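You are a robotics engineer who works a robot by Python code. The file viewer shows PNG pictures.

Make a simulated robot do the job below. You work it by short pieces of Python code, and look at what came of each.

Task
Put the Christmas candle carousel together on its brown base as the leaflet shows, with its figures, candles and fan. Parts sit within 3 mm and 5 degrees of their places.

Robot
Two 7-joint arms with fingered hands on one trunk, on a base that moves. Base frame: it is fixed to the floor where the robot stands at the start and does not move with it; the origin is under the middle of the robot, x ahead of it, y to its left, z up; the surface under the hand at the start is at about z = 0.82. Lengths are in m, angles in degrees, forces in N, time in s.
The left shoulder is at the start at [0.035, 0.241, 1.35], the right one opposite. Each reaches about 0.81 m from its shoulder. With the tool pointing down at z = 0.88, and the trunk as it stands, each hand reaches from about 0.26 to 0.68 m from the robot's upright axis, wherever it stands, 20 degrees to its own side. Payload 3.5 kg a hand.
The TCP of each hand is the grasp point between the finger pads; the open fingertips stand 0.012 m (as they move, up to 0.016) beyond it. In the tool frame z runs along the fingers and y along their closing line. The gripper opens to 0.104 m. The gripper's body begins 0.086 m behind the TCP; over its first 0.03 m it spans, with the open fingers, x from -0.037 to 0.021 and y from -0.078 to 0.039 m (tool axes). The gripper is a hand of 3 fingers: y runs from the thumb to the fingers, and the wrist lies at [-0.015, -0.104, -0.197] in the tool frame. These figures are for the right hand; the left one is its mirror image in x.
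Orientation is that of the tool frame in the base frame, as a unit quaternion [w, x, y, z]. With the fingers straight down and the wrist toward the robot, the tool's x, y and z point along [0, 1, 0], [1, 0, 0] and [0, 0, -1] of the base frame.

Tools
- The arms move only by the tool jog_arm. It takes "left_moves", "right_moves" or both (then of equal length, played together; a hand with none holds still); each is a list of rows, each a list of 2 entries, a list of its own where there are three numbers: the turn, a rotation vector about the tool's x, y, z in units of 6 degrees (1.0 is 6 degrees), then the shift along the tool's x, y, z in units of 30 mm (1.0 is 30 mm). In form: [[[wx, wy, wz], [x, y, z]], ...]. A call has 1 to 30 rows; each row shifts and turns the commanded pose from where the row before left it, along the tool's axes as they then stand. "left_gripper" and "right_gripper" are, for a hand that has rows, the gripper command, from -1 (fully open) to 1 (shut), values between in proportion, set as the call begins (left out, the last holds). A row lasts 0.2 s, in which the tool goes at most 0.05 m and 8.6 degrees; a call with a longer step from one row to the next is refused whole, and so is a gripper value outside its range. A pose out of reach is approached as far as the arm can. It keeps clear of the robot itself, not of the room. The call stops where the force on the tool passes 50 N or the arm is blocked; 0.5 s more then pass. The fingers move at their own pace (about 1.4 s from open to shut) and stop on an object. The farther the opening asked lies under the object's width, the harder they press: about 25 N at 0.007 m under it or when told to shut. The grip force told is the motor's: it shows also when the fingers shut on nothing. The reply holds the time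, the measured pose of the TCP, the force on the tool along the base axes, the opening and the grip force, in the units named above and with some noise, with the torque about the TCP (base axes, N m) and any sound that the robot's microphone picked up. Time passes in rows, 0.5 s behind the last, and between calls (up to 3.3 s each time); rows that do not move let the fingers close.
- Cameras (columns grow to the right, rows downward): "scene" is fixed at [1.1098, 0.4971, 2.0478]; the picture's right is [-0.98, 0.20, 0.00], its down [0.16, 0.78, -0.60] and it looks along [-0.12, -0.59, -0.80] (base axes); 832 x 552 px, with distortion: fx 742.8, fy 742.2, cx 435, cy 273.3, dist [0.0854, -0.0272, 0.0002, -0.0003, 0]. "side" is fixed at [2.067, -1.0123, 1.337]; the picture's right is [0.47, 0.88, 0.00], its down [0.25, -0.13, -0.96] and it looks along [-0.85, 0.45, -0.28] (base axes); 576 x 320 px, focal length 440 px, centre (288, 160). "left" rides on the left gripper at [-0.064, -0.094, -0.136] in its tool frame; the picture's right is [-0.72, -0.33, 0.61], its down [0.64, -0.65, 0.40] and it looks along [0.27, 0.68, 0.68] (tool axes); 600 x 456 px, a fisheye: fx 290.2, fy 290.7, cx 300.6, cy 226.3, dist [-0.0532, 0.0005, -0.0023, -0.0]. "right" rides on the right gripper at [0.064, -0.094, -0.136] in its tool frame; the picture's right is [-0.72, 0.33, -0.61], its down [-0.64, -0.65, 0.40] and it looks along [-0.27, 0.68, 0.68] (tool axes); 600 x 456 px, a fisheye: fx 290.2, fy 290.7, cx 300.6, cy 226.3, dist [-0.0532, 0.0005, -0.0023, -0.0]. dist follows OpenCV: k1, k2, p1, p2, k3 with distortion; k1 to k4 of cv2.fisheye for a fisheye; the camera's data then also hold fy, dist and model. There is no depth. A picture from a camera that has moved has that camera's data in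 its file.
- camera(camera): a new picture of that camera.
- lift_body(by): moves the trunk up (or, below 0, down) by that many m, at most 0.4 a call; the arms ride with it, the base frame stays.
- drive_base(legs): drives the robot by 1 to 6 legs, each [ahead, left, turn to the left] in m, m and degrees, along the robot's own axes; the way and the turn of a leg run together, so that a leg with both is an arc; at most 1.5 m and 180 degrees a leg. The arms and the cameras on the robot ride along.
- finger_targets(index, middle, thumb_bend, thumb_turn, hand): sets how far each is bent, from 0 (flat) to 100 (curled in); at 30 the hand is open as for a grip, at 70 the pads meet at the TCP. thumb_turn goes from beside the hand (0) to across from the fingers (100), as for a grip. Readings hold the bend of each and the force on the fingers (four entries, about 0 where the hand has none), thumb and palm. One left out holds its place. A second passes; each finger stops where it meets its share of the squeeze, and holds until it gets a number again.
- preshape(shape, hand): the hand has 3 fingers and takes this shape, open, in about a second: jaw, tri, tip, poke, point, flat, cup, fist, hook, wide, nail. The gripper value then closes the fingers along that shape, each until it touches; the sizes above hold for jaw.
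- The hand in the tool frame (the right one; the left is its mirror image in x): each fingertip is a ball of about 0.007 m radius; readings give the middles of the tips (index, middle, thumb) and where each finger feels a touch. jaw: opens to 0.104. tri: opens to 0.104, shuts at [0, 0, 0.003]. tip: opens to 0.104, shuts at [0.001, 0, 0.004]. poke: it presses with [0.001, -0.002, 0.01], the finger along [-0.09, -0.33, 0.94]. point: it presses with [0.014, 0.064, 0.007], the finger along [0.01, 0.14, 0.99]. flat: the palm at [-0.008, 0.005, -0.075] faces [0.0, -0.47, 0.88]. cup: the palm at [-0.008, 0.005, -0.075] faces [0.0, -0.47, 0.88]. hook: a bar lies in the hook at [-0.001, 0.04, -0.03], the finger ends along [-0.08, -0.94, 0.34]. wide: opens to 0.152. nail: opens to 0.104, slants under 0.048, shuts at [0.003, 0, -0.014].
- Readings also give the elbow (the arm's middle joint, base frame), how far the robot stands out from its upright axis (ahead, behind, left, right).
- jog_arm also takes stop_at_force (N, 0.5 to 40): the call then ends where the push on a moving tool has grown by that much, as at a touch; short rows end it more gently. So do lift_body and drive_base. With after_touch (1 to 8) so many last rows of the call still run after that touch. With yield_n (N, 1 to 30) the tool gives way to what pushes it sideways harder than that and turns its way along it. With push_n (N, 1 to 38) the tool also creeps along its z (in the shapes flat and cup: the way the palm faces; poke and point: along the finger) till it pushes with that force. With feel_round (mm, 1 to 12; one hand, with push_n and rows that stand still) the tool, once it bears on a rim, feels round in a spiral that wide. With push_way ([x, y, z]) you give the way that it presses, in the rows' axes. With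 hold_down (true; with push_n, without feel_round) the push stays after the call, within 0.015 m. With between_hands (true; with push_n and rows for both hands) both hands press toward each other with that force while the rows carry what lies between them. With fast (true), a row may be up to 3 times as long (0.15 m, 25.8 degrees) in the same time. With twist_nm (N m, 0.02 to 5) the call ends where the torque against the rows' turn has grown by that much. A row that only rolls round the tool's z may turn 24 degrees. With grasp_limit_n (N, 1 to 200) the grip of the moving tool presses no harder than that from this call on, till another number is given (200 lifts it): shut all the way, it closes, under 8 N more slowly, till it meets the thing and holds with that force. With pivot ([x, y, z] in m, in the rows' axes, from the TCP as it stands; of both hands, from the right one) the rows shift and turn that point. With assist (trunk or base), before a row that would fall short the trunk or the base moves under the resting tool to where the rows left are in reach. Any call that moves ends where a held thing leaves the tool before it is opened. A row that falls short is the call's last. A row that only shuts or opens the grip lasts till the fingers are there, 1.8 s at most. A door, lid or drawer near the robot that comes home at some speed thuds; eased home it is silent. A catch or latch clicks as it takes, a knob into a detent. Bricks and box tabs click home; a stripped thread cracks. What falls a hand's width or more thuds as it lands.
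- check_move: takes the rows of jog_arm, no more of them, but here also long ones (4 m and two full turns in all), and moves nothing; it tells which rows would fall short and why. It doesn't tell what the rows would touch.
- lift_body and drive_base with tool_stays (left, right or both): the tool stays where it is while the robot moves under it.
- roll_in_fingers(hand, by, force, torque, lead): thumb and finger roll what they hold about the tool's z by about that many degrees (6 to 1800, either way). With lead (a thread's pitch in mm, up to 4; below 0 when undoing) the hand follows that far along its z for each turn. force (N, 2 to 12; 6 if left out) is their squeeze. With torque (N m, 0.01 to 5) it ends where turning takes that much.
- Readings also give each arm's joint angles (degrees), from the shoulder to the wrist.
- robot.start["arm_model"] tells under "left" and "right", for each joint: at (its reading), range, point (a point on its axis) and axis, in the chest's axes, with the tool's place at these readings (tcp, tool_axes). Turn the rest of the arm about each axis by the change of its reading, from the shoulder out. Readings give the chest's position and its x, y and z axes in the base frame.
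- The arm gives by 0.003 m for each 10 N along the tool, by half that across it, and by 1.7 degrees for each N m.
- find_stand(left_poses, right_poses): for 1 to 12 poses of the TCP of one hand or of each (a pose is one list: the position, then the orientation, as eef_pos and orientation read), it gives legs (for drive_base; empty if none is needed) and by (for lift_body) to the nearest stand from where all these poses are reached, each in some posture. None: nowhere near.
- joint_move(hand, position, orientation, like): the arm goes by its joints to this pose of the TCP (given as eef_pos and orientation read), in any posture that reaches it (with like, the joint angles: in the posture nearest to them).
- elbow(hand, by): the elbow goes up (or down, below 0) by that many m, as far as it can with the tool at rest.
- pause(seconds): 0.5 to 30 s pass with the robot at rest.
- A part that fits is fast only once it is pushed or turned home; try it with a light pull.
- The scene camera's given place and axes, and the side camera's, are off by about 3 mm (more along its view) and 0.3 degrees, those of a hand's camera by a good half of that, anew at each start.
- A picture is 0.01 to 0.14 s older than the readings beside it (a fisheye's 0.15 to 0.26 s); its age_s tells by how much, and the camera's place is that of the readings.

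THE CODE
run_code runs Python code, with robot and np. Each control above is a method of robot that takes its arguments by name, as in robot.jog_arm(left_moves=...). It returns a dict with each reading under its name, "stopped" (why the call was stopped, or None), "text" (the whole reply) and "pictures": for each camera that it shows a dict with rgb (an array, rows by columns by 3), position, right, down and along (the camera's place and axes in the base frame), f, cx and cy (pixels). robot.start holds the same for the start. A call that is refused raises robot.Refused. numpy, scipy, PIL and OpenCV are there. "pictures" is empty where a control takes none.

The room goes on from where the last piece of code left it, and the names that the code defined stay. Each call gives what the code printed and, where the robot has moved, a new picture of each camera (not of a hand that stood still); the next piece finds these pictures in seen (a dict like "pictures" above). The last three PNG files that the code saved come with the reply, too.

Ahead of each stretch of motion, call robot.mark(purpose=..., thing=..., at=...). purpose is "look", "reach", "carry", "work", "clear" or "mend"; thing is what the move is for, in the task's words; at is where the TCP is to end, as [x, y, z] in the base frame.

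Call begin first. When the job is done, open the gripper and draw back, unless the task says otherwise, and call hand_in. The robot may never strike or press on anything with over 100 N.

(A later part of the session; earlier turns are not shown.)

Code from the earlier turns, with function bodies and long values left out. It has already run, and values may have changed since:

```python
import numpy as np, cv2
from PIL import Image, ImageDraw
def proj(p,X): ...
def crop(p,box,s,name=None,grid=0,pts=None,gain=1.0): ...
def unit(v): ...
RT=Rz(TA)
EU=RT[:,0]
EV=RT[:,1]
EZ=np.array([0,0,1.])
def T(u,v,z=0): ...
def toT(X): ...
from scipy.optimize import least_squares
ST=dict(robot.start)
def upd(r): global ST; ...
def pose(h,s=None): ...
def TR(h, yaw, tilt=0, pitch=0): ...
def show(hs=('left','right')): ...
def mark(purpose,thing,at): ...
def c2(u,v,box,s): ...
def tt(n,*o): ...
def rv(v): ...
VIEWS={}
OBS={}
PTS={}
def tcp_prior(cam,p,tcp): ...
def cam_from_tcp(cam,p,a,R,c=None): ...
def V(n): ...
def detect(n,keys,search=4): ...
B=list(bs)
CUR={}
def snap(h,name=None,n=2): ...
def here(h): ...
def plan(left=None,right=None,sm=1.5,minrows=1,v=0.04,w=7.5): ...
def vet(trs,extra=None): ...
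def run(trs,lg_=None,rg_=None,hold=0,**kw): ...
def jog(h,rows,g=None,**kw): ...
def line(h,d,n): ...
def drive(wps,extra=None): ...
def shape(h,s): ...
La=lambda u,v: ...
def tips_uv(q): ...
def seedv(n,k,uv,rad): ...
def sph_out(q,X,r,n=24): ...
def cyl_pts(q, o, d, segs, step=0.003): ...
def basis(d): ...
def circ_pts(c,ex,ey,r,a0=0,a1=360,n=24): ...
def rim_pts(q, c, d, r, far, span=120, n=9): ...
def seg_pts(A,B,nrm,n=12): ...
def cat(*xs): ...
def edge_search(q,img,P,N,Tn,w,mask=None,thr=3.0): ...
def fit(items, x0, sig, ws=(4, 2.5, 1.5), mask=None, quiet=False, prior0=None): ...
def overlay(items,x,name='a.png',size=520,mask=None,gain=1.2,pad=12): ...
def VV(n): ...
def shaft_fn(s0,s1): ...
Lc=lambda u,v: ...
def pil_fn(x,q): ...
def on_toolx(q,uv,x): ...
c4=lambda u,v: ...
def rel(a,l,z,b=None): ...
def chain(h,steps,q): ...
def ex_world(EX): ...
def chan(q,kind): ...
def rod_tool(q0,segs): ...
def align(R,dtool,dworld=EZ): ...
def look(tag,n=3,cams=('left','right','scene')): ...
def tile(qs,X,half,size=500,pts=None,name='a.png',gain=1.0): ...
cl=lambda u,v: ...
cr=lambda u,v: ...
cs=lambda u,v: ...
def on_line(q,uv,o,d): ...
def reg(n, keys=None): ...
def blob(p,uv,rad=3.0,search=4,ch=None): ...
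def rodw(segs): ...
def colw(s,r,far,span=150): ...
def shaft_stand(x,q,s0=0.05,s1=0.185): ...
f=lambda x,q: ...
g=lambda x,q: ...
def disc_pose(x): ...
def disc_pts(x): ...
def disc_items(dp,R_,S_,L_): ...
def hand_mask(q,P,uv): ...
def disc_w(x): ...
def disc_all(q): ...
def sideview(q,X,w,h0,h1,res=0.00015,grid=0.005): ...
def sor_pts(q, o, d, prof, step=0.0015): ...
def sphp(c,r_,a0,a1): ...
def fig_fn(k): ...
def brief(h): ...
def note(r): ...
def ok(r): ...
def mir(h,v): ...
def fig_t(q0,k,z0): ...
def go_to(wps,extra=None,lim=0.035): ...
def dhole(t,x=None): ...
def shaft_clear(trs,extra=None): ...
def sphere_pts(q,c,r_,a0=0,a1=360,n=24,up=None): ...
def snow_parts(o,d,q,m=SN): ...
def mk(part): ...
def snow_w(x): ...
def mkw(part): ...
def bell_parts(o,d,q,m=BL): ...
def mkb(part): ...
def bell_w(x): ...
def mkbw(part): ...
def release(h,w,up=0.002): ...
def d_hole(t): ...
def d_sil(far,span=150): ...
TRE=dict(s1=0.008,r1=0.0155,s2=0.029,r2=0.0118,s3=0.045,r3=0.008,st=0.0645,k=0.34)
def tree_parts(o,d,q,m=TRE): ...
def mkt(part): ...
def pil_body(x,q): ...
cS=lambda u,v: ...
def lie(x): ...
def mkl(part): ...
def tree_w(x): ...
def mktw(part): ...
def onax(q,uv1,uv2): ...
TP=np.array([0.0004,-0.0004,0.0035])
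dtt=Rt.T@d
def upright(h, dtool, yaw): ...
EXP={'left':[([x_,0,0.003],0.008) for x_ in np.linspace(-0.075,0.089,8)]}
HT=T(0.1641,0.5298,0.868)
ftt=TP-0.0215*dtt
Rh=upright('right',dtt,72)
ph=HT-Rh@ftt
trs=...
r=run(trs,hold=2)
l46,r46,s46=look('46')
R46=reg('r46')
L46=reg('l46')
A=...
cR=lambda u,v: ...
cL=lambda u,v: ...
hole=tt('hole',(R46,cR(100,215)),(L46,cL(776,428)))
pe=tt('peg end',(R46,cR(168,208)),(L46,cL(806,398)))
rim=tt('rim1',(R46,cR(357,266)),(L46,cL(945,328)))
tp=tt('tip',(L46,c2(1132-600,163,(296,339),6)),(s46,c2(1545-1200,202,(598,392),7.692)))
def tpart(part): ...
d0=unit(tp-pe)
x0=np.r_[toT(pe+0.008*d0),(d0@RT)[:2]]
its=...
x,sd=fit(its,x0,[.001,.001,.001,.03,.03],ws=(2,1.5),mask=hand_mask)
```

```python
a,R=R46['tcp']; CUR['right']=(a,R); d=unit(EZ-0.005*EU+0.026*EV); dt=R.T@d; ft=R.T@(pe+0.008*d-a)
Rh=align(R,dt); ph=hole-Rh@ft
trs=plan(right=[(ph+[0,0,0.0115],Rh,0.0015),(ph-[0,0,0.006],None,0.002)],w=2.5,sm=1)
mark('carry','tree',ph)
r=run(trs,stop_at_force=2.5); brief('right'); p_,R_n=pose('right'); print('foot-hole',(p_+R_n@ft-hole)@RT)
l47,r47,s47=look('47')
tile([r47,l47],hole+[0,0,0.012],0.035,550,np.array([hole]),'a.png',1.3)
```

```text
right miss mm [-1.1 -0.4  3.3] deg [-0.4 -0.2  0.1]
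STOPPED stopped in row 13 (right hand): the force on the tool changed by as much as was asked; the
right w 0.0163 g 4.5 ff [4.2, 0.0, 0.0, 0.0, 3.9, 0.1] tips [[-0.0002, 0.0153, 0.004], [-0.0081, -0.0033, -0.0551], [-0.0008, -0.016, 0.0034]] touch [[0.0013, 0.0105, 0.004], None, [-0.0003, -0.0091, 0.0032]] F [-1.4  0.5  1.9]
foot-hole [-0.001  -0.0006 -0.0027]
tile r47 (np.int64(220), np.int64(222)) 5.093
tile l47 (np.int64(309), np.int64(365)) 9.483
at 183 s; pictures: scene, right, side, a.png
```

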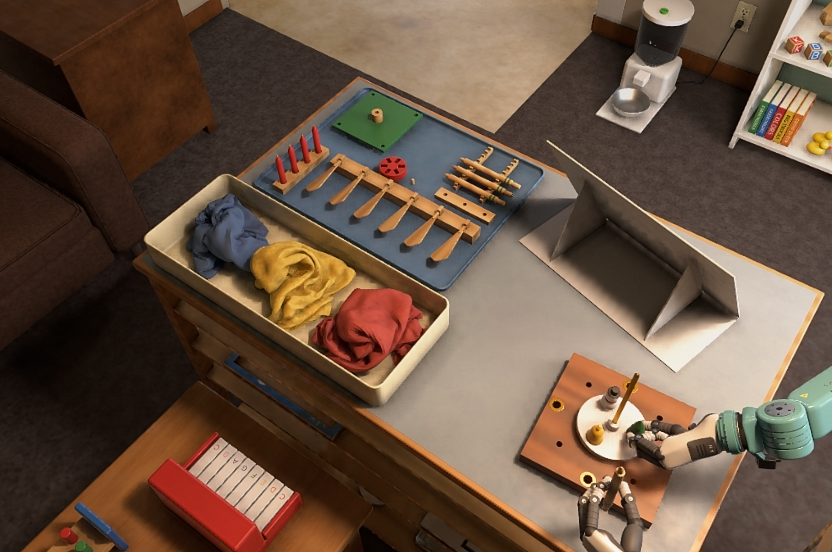

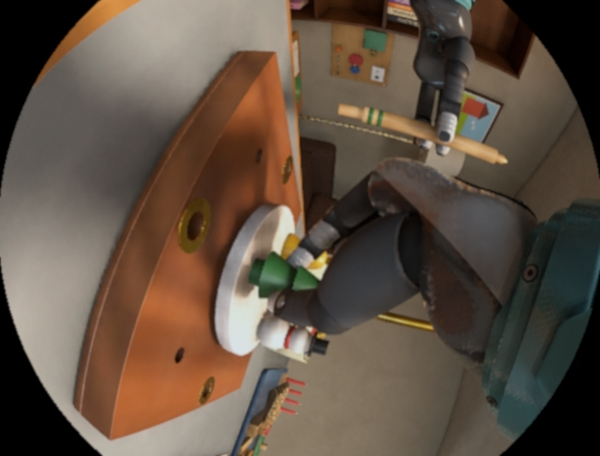

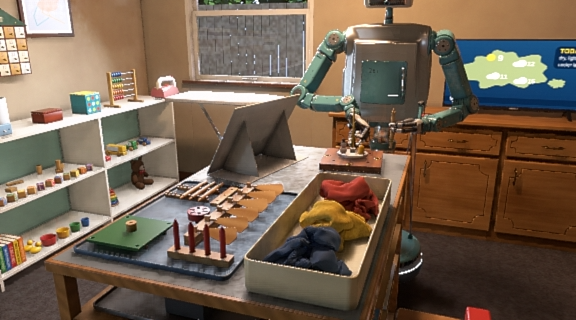

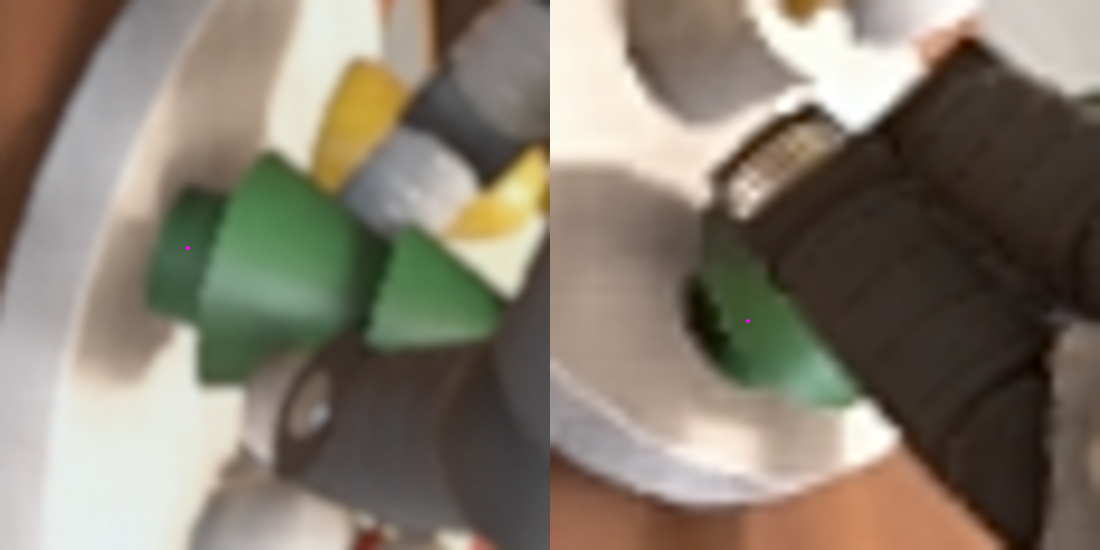

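```python
def pil_pose(x): d=unit(EZ+x[3]*EU+x[4]*EV); return T(*x[:3]),d     # foot end, axis
def ppart(part):
    def fn(x,q):
        o,d=pil_pose(x)
        if part=='ten': return cyl_pts(q,o,d,[(0.003,0.017,.005,.005)],0.0015)
        if part=='low': return cyl_pts(q,o,d,[(0.041,0.07,.007,.007)],0.002)
        if part=='up': return cyl_pts(q,o,d,[(0.105,0.142,.007,.007)],0.002)
        if part=='end':
            far=(o-q['position'])@d>0; return rim_pts(q,o+0.0003*d,d,0.0046,far,110,8)
        if part=='pin': return cyl_pts(q,o,d,[(0.149,0.153,.004,.004),(0.155,0.160,.0036,.0016)],0.0012)
        if part=='rings': return cat(*[(lambda P,N,Tn:(P,np.tile(sg*d,(len(P),1)),Tn))(*rim_pts(q,o+s*d,d,0.0071,False,110,6)) for s,sg in((0.0258,-1),(0.0298,1),(0.0342,-1),(0.0382,1))])
    return fn
def pil_items(own,others):
    its=[]
    for q in [own]+list(others):
        w=0.6 if q.get('model')!='fisheye' else 1
        its+=[(q,'col',ppart(p_),w) for p_ in('ten','low','up','end','pin')]+[(q,'GR',ppart('rings'),w)]
    return its
al,Rl=L46['tcp']; x0=np.r_[toT(al+Rl@[0.089,-0.002,0.002]),0.03,0]
its=pil_items(L46,[R46]); xp,sd=fit(its,x0,[.003,.003,.002,.05,.05],ws=(6,4,2,1.5),mask=hand_mask); print(xp,sd)
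o,d=pil_pose(xp); PT=(Rl.T@d,Rl.T@(o-al)); print(PT)
overlay(its,xp,'b.png',600,hand_mask,1.2,8)
CUR['right']=R47c=r47['tcp']
mark('clear','tree',T(0.10,0.49,0.99))
release('right',0.036,0.001); a,R=here('right')
trs=plan(right=[(a-0.025*R[:,2],None,0.012),(a-0.06*R[:,2]+[0,0,0.015],None,0.03),(T(0.10,0.485,0.995),TR('right',5))]); vet(trs,EXP)
r=run(trs); ok(r)
```

```text
fit ['12/20 0.10', '0/30 0.00', '38/38 0.18', '8/8 0.55', '16/18 0.24', '0/24 0.00', '19/20 0.55', '21/30 0.62', '22/38 0.73', '5/8 0.75', '18/18 0.23', '24/24 0.31']
[ 0.151   0.6739  0.8851 -0.0177  0.0152] [0.0002 0.0001 0.0001 0.0013 0.001 ]
(array([-0.9997, -0.0107, -0.0201]), array([0.0895, 0.0006, 0.0002]))
released 0.0353 None
right rows 17 ik err 0.0000 margin 5 j6 end q [  14    5  -31  138   -7 -110   23]
{'rtable': 0.059, 'hands': 0.063}
every row is in reach
right fingertips at the last pose, as now bent (base frame): [[0.614, 0.027, 0.991], [0.586, 0.039, 1.042], [0.576, 0.061, 0.992]]
right miss mm [-0.2  1.2 -0.8] deg [ 0.4  0.1 -0.1]
at 188 s; pictures: scene, right, side, b.png
```

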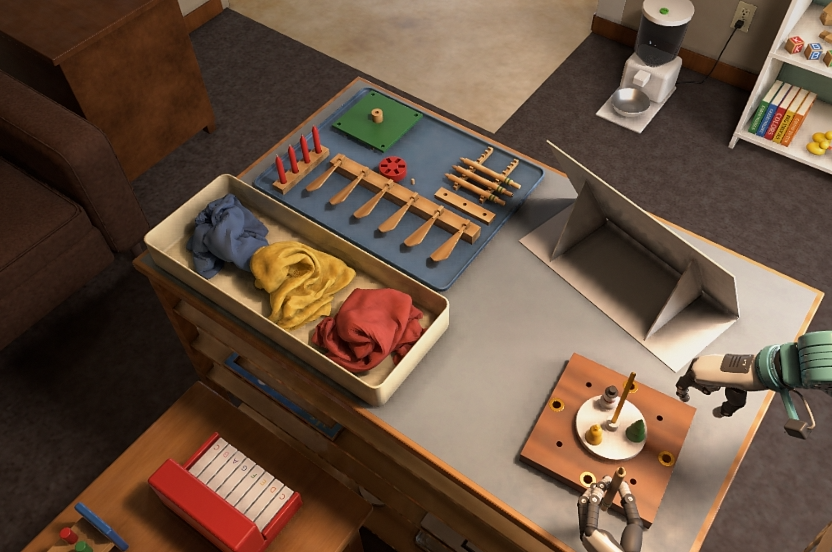

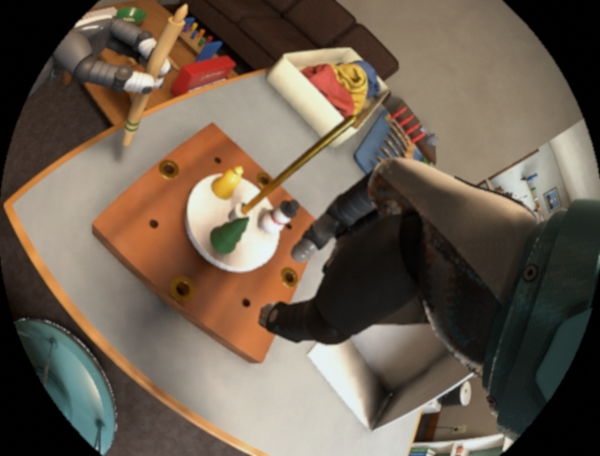

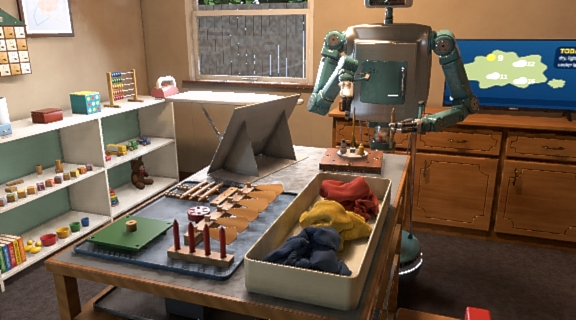

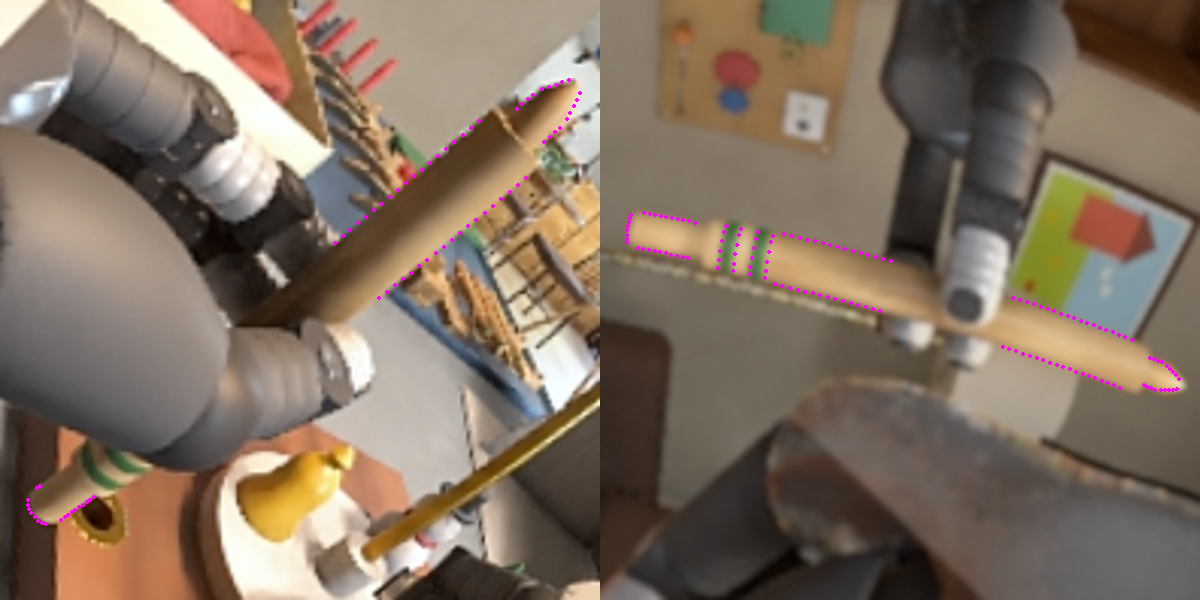

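```python
def nomask(q): q=dict(q); q.pop('tips',None); return q
def pil_items(own,others):
    own2=nomask(own)
    its=[(own2,'col',ppart(p_)) for p_ in('ten','end')]+[(own2,'GR',ppart('rings'))]+[(own,'col',ppart(p_)) for p_ in('up','pin')]
    for q in others:
        w=0.6 if q.get('model')!='fisheye' else 1
        its+=[(q,'col',ppart(p_),w) for p_ in(('ten','low','up','end','pin') if w==1 else('up',))]+([(q,'GR',ppart('rings'),w)] if w==1 else [])
    return its
def hole_fit(q,k,r_,a0=None):
    # registration helper: whole-circle outline of a base hole
    return lambda x,q:circ_pts(PTS[k],EU,EV,r_,0,360,20)
CUR['left']=L46['tcp']; dt,ft=PT
Rh=align(TR('left',25,90),dt); ph=PTS['bp2']-Rh@ft
trs=plan(left=[(ph+[0,0,0.03],Rh,0.03),(ph+[0,0,0.006],None,0.01)]); vet(trs,EXP); shaft_clear(trs)
mark('carry','pillar',ph-[0,0,0.022])
r=run(trs,hold=2); ok(r); brief('left')
l48,r48,s48=look('48')
print(detect('r48',['bp3','bp4'],4),detect('l48',['bp2'],5))
tile([l48,r48,s48],PTS['bp2']+[0,0,0.012],0.035,500,np.array([PTS[k] for k in B]),'a.png',1.2)
```

```text
left rows 9 ik err 0.0000 margin 31 j2 end q [ 11   8 -29  84  13   3  87]
{'ltable': 0.028}
every row is in reach
left fingertips at the last pose, as now bent (base frame): [[0.802, -0.002, 0.95], [0.803, -0.002, 0.934], [0.782, 0.009, 0.946]]
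shaft clearance {'left': np.float64(0.065)}
left miss mm [-0.1  1.   0.6] deg [ 0.1 -0.1 -0.1]
left w 0.0099 g 11.3 ff [6.2, 3.3, 0.1, 0.1, 9.5, 0.1] tips [[-0.0057, 0.011, 0.004], [0.0106, 0.0117, 0.0036], [0.0005, -0.0106, 0.0017]] touch [[-0.0056, 0.0068, 0.0025], [0.0109, 0.0068, 0.0018], [-0.0002, -0.0057, 0.0017]] F [ 0.6 -0.4 -0.4]
['bp3', 'bp4'] ['bp2']
tile l48 (np.int64(186), np.int64(301)) 5.556
tile r48 (np.int64(193), np.int64(128)) 9.615
tile s48 (np.int64(539), np.int64(419)) 11.905
at 191 s; pictures: scene, left, side, a.png
```

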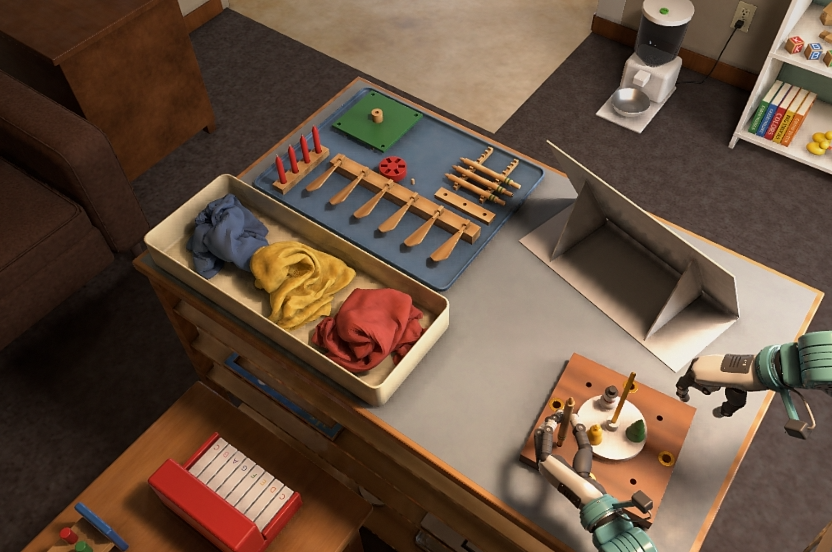

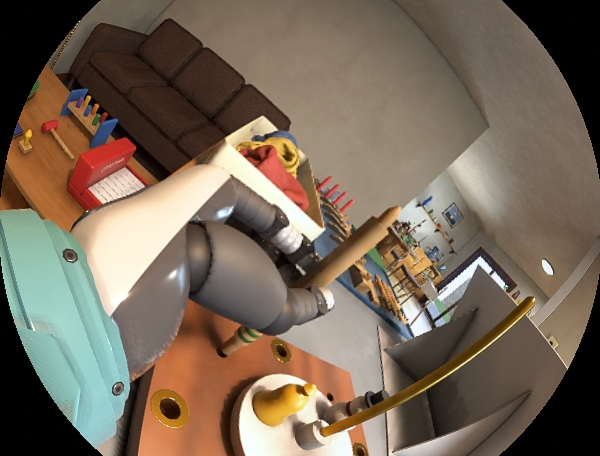

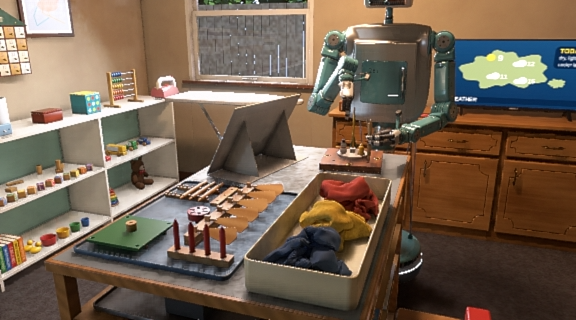

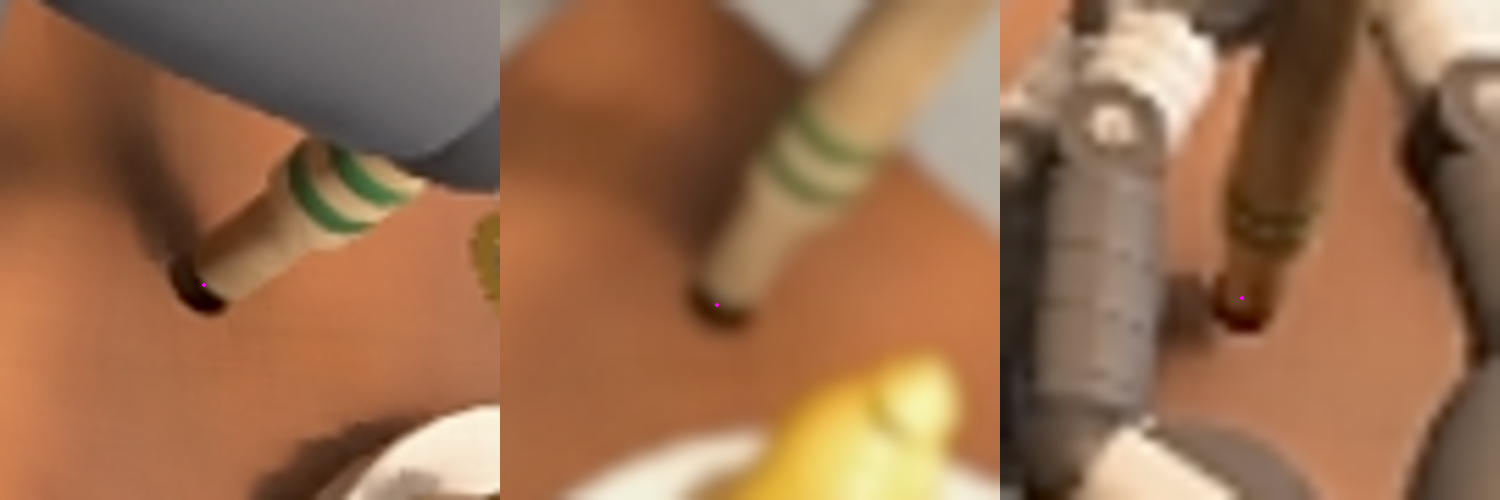

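```python
bp=np.array([toT(PTS[k]) for k in B[1:5]]); cen=bp.mean(0); ang=np.degrees(np.arctan2(bp[:,1]-cen[1],bp[:,0]-cen[0])); print(cen,ang,np.hypot(*(bp-cen)[:,:2].T))
BY=np.mean((ang-45+45)%90-45); print('yaw',BY)
def cup_c(i,x): t=np.radians(BY+90*i); return T(cen[0]+x[0]*np.cos(t),cen[1]+x[0]*np.sin(t),cen[2]+x[1])
def cupfn(i,inner):
    def fn(x,q): return circ_pts(cup_c(i,x),EU,EV,x[3] if inner else x[2],0,360,24)
    return fn
SC=V('sc0'); Ls=[VV('l29'),VV('l30'),VV('r26'),VV('r27'),VV('r19'),VV('l20'),VV('r20')]
its=[]
for q in [SC]+Ls:
    for i in range(4): its+=[(q,'col',cupfn(i,False)),(q,'dark',cupfn(i,True))]
CUP,sd=fit(its,[0.1,0.0005,0.0125,0.0065],[.002,.002,.001,.001],mask=hand_mask,quiet=True); print(CUP,sd)
xh,sd=fit([(q,'dark',(lambda k:lambda x,q:circ_pts(PTS[k],EU,EV,x[0],0,360,20))(k)) for q in Ls for k in('bp3','bp4')],[0.005],[.001],mask=hand_mask,quiet=True); print('hole r',xh)
for i in range(4): PTS['bc%d'%(i+1)]=cup_c(i,CUP); print(toT(cup_c(i,CUP)))
for n in OBS: 
    for k in B[5:]: OBS[n].pop(k,None)
def rege(n,cups=(0,1,2,3),holes=(),arcs=(),extra=(),quiet=False):
    v=VIEWS[n]; a0,R0=tcp_prior(v['cam'],v['p'],v['tcp']); its=[]
    for i in cups: its+=[('col',lambda q,i=i:circ_pts(cup_c(i,CUP),EU,EV,CUP[2],0,360,24))]
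    for k in holes: its+=[('dark',lambda q,k=k:circ_pts(PTS[k],EU,EV,xh[0],0,360,20))]
    for k in arcs: its+=[('dark',lambda q,k=k:rim_pts(q,PTS[k],EZ,xh[0] if k[1]=='p' else CUP[3],False,170,20))]
    its+=list(extra)
    def view(d):
        q=cam_from_tcp(v['cam'],v['p'],a0+d[:3],R0@rv(d[3:])); q.update(tcp=(a0+d[:3],R0@rv(d[3:])),hand=v['cam'],tips=v['tips'],name=n); return q
    d=np.zeros(6); ims={k:chan(v['p'],k) for k in set(i[0] for i in its)}
    for w in(4,2.5,1.5):
        q=view(d); G=[f(q) for k,f in its]; E=[edge_search(q,ims[it[0]],*g,w,None if j>=len(cups)+len(holes) else hand_mask) for j,(it,g) in enumerate(zip(its,G))]
        def parts(d): q=view(d); return [((proj(q,g[0])-e[0])*e[1]).sum(1)[e[2]] for g,e in zip(G,E)]
        s=least_squares(lambda d:np.concatenate([p/0.6 for p in parts(d)]+[d[:3]/0.0009,d[3:]/np.radians(0.1)]),d,x_scale=1e-3,loss='cauchy',f_scale=1.2); d=s.x
    v['est']=(a0+d[:3],R0@rv(d[3:]))
    if not quiet: print('rege',n,(d[:3]@RT*1000).round(1),np.degrees(d[3:]).round(2),['%d/%d'%((np.abs(p)<0.6).sum(),len(e[2])) for p,e in zip(parts(d),E)])
    return view(d)
L48=rege('l48',(0,1),(),('bp2',)); R48=rege('r48',(1,2,3),('bp3','bp4'),('bp2',))
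al,Rl=L48['tcp']; x0=np.r_[toT(al+Rl@ft),0,0]
its=pil_items(L48,[R48,s48]); xp,sd=fit(its,x0,[.002,.002,.001,.03,.03],ws=(4,2,1.5),mask=hand_mask); print(xp,sd,'foot-hole',xp[:3]-toT(PTS['bp2']))
o,d=pil_pose(xp); print(Rl.T@d,Rl.T@(o-al))
tile([L48,R48],PTS['bp2']+[0,0,0.012],0.025,550,lambda q:np.vstack([ppart(p_)(xp,q)[0] for p_ in('ten','end','rings')]+[rim_pts(q,PTS['bp2'],EZ,xh[0],False,170,10)[0]]),'a.png',1.2)
```

```text
[0.2036 0.5326 0.8496] [ -39.4918   50.5886  140.5245 -129.4801] [0.0935 0.0934 0.0934 0.0934]
yaw 5.535306306038503
[0.1001 0.0005 0.0132 0.0069] [0. 0. 0. 0.]
hole r [0.0048]
[0.3032 0.5422 0.8501]
[0.1939 0.6322 0.8501]
[0.1039 0.5229 0.8501]
[0.2132 0.433  0.8501]
rege l48 [-1.  -0.6  1.1] [-0.    0.01  0.  ] ['14/24', '17/24', '19/20']
rege r48 [-0.1  0.2 -1. ] [0.01 0.02 0.09] ['19/24', '19/24', '17/24', '12/20', '4/20', '20/20']
fit ['20/20 0.06', '8/8 0.20', '21/24 0.18', '36/38 0.08', '14/18 0.24', '20/20 0.50', '28/30 0.29', '33/38 0.18', '7/8 0.13', '18/18 0.16', '18/24 0.46', '19/38 0.75']
[0.2615 0.6048 0.8558 0.0149 0.0052] [0.0002 0.0001 0.0002 0.0017 0.0009] foot-hole [-0.0014  0.0001  0.0059]
[-0.9998  0.0067 -0.0191] [ 0.0912 -0.0003  0.0008]
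tile l48 (np.int64(198), np.int64(313)) 8.594
tile r48 (np.int64(201), np.int64(135)) 15.278
at 191 s; pictures: a.png
```

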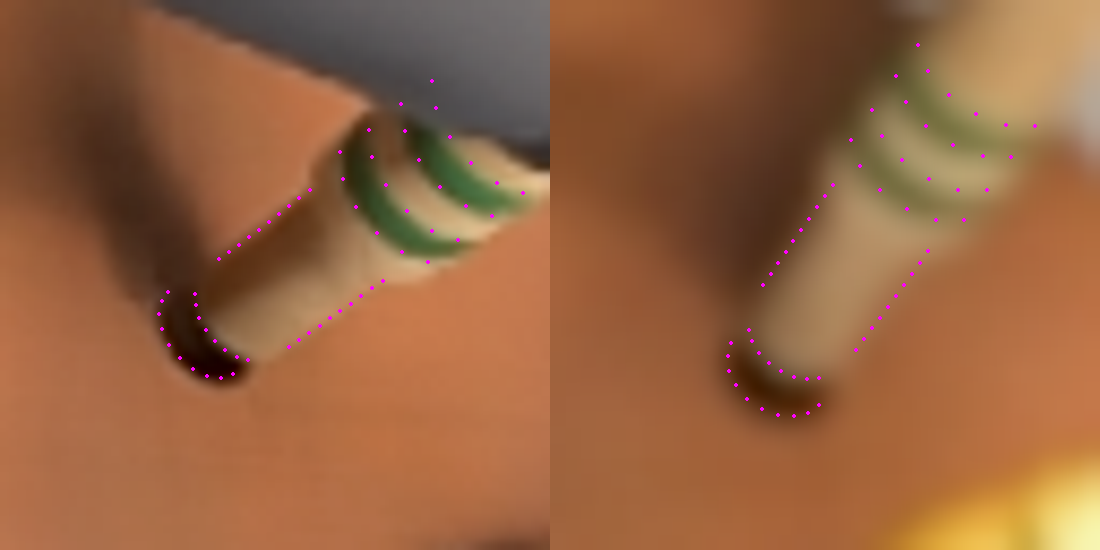

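```python
def insert(h,a,R,o,d,target,depth,stop=4,over=0.004):
    CUR[h]=(a,R); dt=R.T@d; ft=R.T@(o-a); Rh=align(R,dt); ph=target-Rh@ft; z0=(o-target)[2]
    trs=plan(**{h:[(ph+[0,0,max(0.002,z0-0.002)],Rh,0.0015),(ph-[0,0,0.003],None,0.0018),(ph-[0,0,depth+over],None,0.0035)]},w=2,sm=1)
    r=run(trs,stop_at_force=stop); brief(h); p_,R_n=pose(h); print('end-hole',((p_+R_n@ft-target)@RT).round(4),'M',(np.array(ST[h+'_moment'])@RT).round(2)); return dt,ft,r
mark('carry','pillar',ph-[0,0,0.022])
dt,ft,r=insert('left',al,Rl,o,d,PTS['bp2'],0.022)
l49,r49,s49=look('49')
tile([l49,r49],PTS['bp2']+[0,0,0.012],0.025,500,np.array([PTS[k] for k in B]),'a.png',1.2)
```

```text
left miss mm [ 0.3 -0.6 24.8] deg [0.1 0.1 0. ]
STOPPED stopped in row 7 (left hand): the force on the tool changed by as much as was asked; the c
left w 0.01 g 14.9 ff [7.8, 4.7, 0.0, 0.1, 12.8, 0.1] tips [[-0.0067, 0.0105, 0.0041], [0.0106, 0.0117, 0.0036], [0.0005, -0.0106, 0.0017]] touch [[-0.0062, 0.0072, 0.0025], [0.0109, 0.008, 0.0029], [-0.0002, -0.006, 0.0012]] F [ 0.4 -0.1  1.4]
end-hole [ 0.0001 -0.0004 -0.0012] M [-0.01 -0.03 -0.01]
tile l49 (np.int64(202), np.int64(309)) 7.576
tile r49 (np.int64(201), np.int64(136)) 13.889
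at 192 s; pictures: scene, left, side, a.png
```

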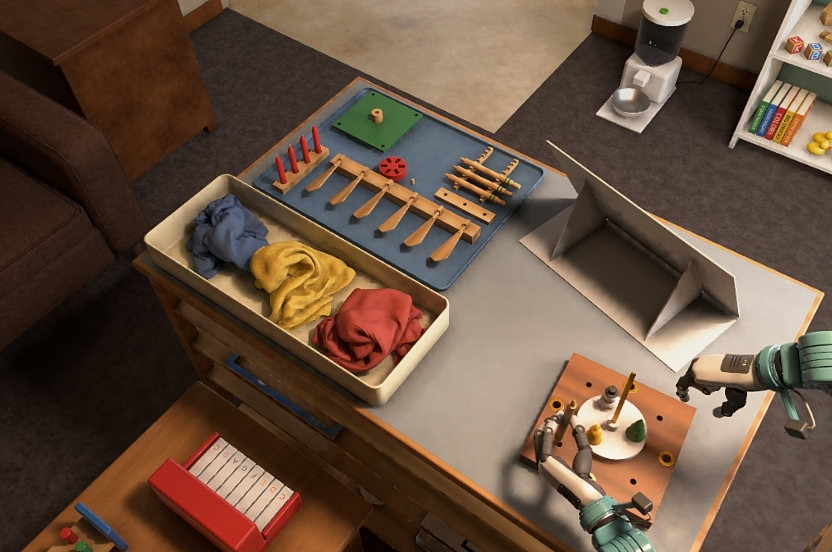

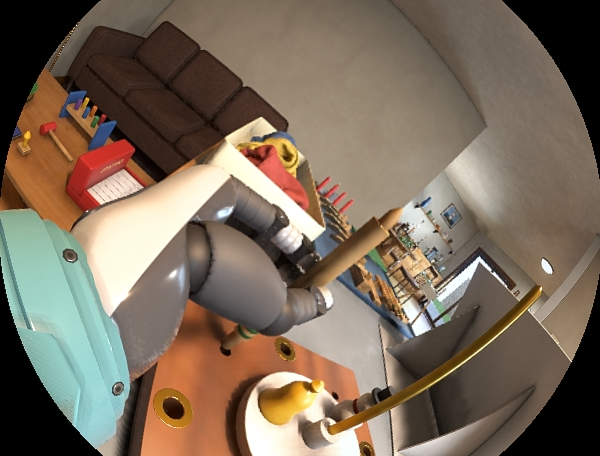

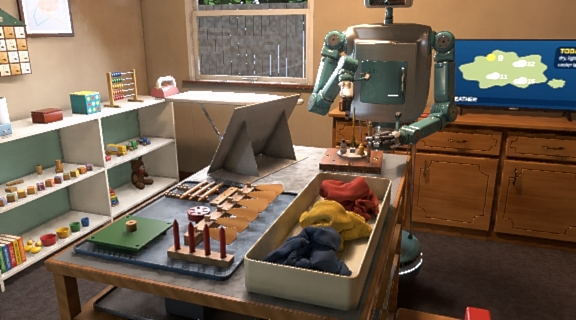

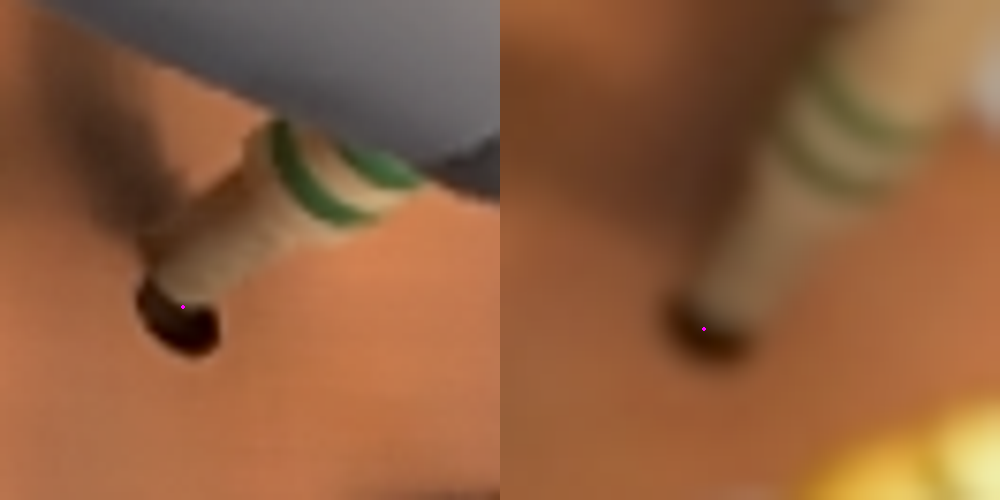

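```python
import inspect, types
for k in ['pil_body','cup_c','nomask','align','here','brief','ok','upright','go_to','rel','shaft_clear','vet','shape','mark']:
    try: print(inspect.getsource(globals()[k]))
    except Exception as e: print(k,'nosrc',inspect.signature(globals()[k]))
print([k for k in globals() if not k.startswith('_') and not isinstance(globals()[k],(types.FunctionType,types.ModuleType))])
l,r,s=look('50',3)
print(brief('left'))
Image.fromarray(np.hstack([l['rgb'].astype(np.uint8),r['rgb'].astype(np.uint8)])).save('a.png')
tile([l,r,s],PTS['bp2']+[0,0,0.01],0.025,500,None,'b.png',1.3)
```

```text
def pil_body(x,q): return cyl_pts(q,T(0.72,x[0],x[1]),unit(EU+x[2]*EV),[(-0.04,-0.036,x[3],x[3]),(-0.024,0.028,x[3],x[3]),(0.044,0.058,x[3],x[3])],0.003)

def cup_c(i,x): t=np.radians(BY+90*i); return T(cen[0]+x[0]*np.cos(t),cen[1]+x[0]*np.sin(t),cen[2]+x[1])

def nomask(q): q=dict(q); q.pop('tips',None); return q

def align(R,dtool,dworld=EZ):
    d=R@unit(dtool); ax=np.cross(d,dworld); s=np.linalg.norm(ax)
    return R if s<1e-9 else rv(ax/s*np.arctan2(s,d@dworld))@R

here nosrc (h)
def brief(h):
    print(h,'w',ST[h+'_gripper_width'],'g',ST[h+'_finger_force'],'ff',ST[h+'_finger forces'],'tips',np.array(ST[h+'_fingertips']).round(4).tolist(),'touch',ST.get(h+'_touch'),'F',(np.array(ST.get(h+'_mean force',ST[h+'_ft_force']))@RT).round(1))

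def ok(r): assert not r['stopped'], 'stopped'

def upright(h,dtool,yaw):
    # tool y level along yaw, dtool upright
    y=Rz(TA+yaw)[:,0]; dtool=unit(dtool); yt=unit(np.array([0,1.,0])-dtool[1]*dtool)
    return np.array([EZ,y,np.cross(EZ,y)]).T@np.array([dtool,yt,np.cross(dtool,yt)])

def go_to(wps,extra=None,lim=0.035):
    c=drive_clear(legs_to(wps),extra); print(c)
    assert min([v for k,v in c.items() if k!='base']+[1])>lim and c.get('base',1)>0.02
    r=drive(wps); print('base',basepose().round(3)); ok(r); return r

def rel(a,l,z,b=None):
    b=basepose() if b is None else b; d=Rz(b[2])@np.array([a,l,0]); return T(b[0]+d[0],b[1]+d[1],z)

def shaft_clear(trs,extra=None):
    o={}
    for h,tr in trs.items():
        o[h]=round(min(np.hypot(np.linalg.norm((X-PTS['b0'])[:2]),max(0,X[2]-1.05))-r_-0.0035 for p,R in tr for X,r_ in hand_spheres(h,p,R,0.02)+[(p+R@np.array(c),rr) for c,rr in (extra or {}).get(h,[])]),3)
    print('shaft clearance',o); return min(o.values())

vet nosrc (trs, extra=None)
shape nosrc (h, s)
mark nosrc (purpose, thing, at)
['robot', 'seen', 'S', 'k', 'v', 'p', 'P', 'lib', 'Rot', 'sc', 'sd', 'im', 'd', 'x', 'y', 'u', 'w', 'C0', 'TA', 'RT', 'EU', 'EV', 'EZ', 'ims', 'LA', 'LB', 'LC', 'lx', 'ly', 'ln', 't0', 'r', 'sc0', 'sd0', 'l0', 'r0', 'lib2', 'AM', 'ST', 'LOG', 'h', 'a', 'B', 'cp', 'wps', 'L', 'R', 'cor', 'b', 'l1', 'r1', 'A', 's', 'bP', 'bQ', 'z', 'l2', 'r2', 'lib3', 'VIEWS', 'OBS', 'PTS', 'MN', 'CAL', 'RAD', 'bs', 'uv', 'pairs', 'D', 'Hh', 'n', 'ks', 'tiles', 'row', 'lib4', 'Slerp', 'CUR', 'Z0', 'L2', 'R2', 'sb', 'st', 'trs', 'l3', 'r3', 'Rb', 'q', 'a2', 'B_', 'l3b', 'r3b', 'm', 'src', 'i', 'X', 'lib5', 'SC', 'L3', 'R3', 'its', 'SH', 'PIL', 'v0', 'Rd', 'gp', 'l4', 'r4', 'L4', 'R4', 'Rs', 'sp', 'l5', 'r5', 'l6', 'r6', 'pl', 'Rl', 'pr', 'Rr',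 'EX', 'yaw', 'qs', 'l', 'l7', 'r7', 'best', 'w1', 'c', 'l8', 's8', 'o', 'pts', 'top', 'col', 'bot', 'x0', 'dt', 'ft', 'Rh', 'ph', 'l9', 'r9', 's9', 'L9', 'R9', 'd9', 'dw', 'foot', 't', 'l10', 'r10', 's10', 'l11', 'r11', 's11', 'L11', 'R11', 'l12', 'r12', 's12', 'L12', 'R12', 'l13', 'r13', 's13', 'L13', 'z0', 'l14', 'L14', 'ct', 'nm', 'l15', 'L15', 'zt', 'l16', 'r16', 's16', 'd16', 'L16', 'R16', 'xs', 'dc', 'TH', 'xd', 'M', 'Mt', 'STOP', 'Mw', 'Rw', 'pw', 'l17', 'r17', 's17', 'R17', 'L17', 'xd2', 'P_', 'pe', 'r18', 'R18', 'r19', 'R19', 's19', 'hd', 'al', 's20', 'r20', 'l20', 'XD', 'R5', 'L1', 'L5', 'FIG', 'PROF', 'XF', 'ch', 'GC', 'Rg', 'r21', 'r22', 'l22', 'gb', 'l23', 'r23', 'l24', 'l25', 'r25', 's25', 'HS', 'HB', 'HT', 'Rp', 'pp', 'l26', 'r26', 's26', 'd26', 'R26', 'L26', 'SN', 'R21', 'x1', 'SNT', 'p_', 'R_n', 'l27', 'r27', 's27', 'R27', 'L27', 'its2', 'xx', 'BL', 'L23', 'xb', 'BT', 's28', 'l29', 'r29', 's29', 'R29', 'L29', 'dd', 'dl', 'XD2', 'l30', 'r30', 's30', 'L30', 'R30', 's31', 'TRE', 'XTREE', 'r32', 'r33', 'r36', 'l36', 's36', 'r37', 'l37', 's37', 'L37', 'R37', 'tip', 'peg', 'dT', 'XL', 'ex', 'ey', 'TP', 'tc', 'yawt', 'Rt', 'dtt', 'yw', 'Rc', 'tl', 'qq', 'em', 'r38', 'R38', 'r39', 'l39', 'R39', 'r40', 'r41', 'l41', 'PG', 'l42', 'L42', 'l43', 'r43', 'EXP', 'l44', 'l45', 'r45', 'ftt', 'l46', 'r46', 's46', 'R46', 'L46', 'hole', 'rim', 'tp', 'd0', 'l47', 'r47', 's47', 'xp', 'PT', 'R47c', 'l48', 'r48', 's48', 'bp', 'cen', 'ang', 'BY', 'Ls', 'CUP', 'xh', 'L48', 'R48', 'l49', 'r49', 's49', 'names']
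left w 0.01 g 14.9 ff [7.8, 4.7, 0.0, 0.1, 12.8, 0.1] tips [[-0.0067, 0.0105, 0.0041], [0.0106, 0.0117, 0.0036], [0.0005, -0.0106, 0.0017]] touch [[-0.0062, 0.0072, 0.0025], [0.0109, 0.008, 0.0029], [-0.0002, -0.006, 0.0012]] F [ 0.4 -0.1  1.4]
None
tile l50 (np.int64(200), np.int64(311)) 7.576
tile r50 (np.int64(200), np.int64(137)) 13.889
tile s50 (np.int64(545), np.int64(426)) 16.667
at 192 s; pictures: a.png, b.png
```

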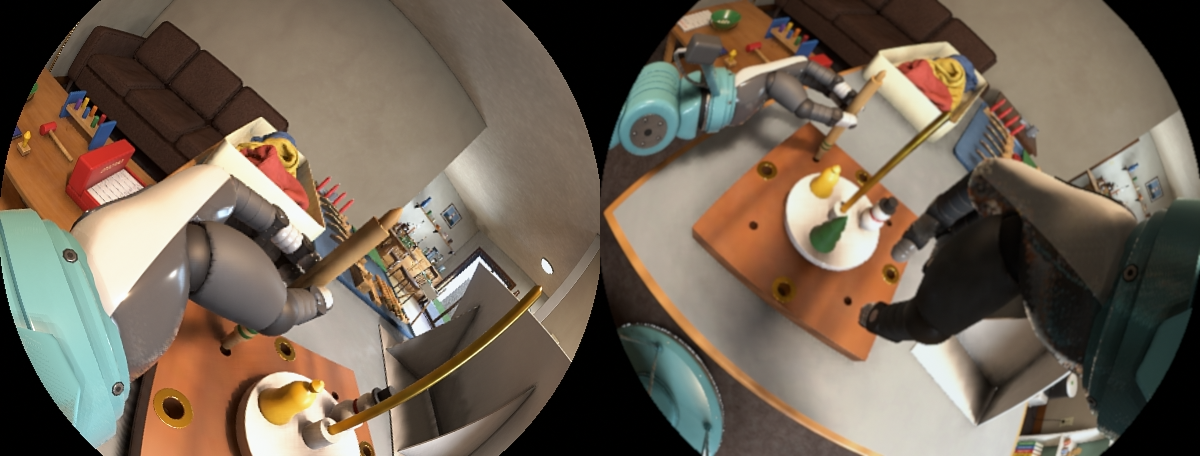

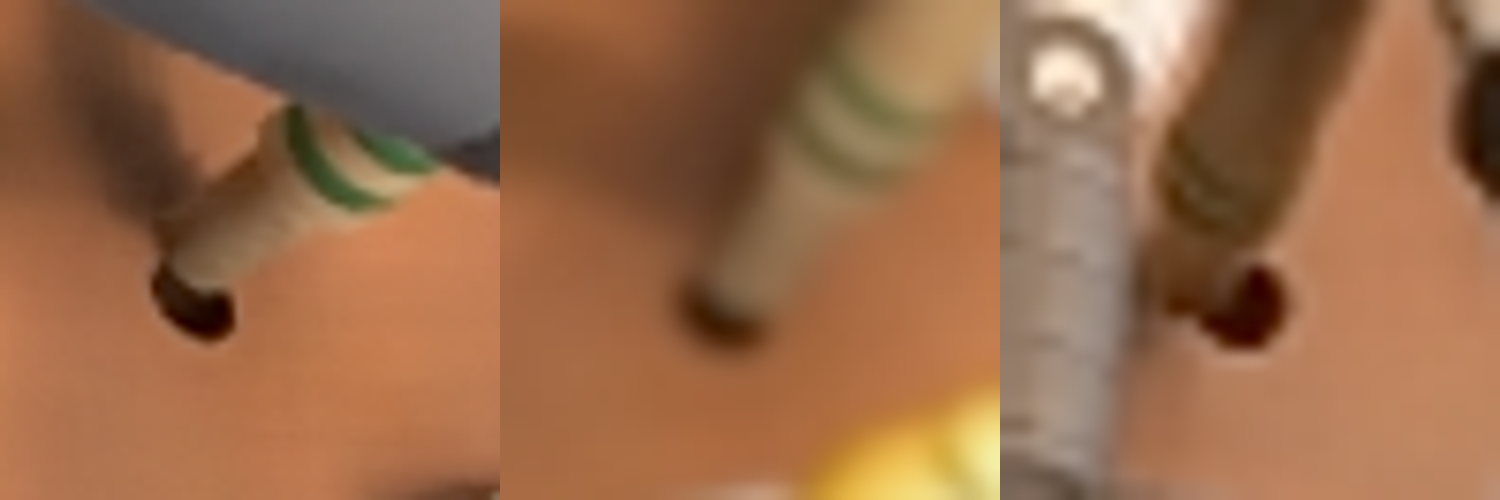

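```python
print(xh,CUP,xp,PT)
L50=rege('l50',cups=(0,1),arcs=('bp2',)); R50=rege('r50',cups=(1,2,3),holes=('bp3','bp4'),arcs=('bp2',))
s['name']='s50'
x0=np.array([*toT(PTS['bp2'])[:2],0.85,0,0])+[0.004,0,0,0,0]
xp=fit(pil_items(L50,[R50,s]),x0,[.005,.005,.002,.05,.05],mask=hand_mask)
print(xp, xp[:3]-toT(PTS['bp2']))
def pp_(q): 
    return np.vstack([ppart(p_)(xp,q)[0] for p_ in('ten','end','rings','low','up','pin')]+[circ_pts(PTS['bp2'],EU,EV,xh[0],0,360,20)[0]])
tile([L50,R50,s],PTS['bp2']+[0,0,0.012],0.03,500,pp_,'b.png',1.3)
tile([L50,R50,s],PTS['bp2']+[0,0,0.13],0.045,500,pp_,'a.png',1.3)
```

```text
[0.0048] [0.1001 0.0005 0.0132 0.0069] [0.2615 0.6048 0.8558 0.0149 0.0052] (array([-0.9997, -0.0107, -0.0201]), array([0.0895, 0.0006, 0.0002]))
rege l50 [-0.2 -0.1  1.1] [-0.    0.01  0.01] ['11/24', '20/24', '20/20']
rege r50 [-0.1  0.2 -1.1] [0.06 0.   0.09] ['21/24', '20/24', '17/24', '12/20', '4/20', '20/20']
fit ['16/20 0.28', '7/8 0.30', '17/24 0.22', '37/38 0.10', '13/18 0.29', '14/20 0.48', '23/30 0.29', '32/38 0.11', '7/8 0.17', '18/18 0.20', '12/24 0.59', '32/38 0.22']
Traceback (most recent call last):
  File "code88", line 6, in <module>
    print(xp, xp[:3]-toT(PTS['bp2']))
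              ~~~~~~^~~~~~~~~~~~~~~~
ValueError: operands could not be broadcast together with shapes (2,5) (3,)
at 192 s; pictures: none, as the robot has not moved
```

```python
print(xp); xp=xp[0]; print(xp[:3]-toT(PTS['bp2']))
def pp_(q): 
    return np.vstack([ppart(p_)(xp,q)[0] for p_ in('ten','end','rings','low','up','pin')]+[circ_pts(PTS['bp2'],EU,EV,xh[0],0,360,20)[0]])
tile([L50,R50,s],PTS['bp2']+[0,0,0.012],0.03,500,pp_,'b.png',1.3)
tile([L50,R50,s],PTS['bp2']+[0,0,0.13],0.045,500,pp_,'a.png',1.3)
print(toT(L50['tcp'][0]), toT(pose('left')[0]))
```

```text
(array([ 0.2687,  0.6056,  0.8496, -0.0537, -0.0054]), array([0.0002, 0.0001, 0.0002, 0.0018, 0.0009]))
[ 0.0058  0.0009 -0.0003]
tile l50 (np.int64(195), np.int64(304)) 6.41
tile r50 (np.int64(197), np.int64(131)) 11.364
tile s50 (np.int64(542), np.int64(422)) 13.889
tile l50 (np.int64(285), np.int64(169)) 3.378
tile r50 (np.int64(228), np.int64(48)) 6.098
tile s50 (np.int64(540), np.int64(379)) 8.621
[0.2632 0.6036 0.9412] [0.2632 0.6032 0.94  ]
at 192 s; pictures: b.png, a.png
```

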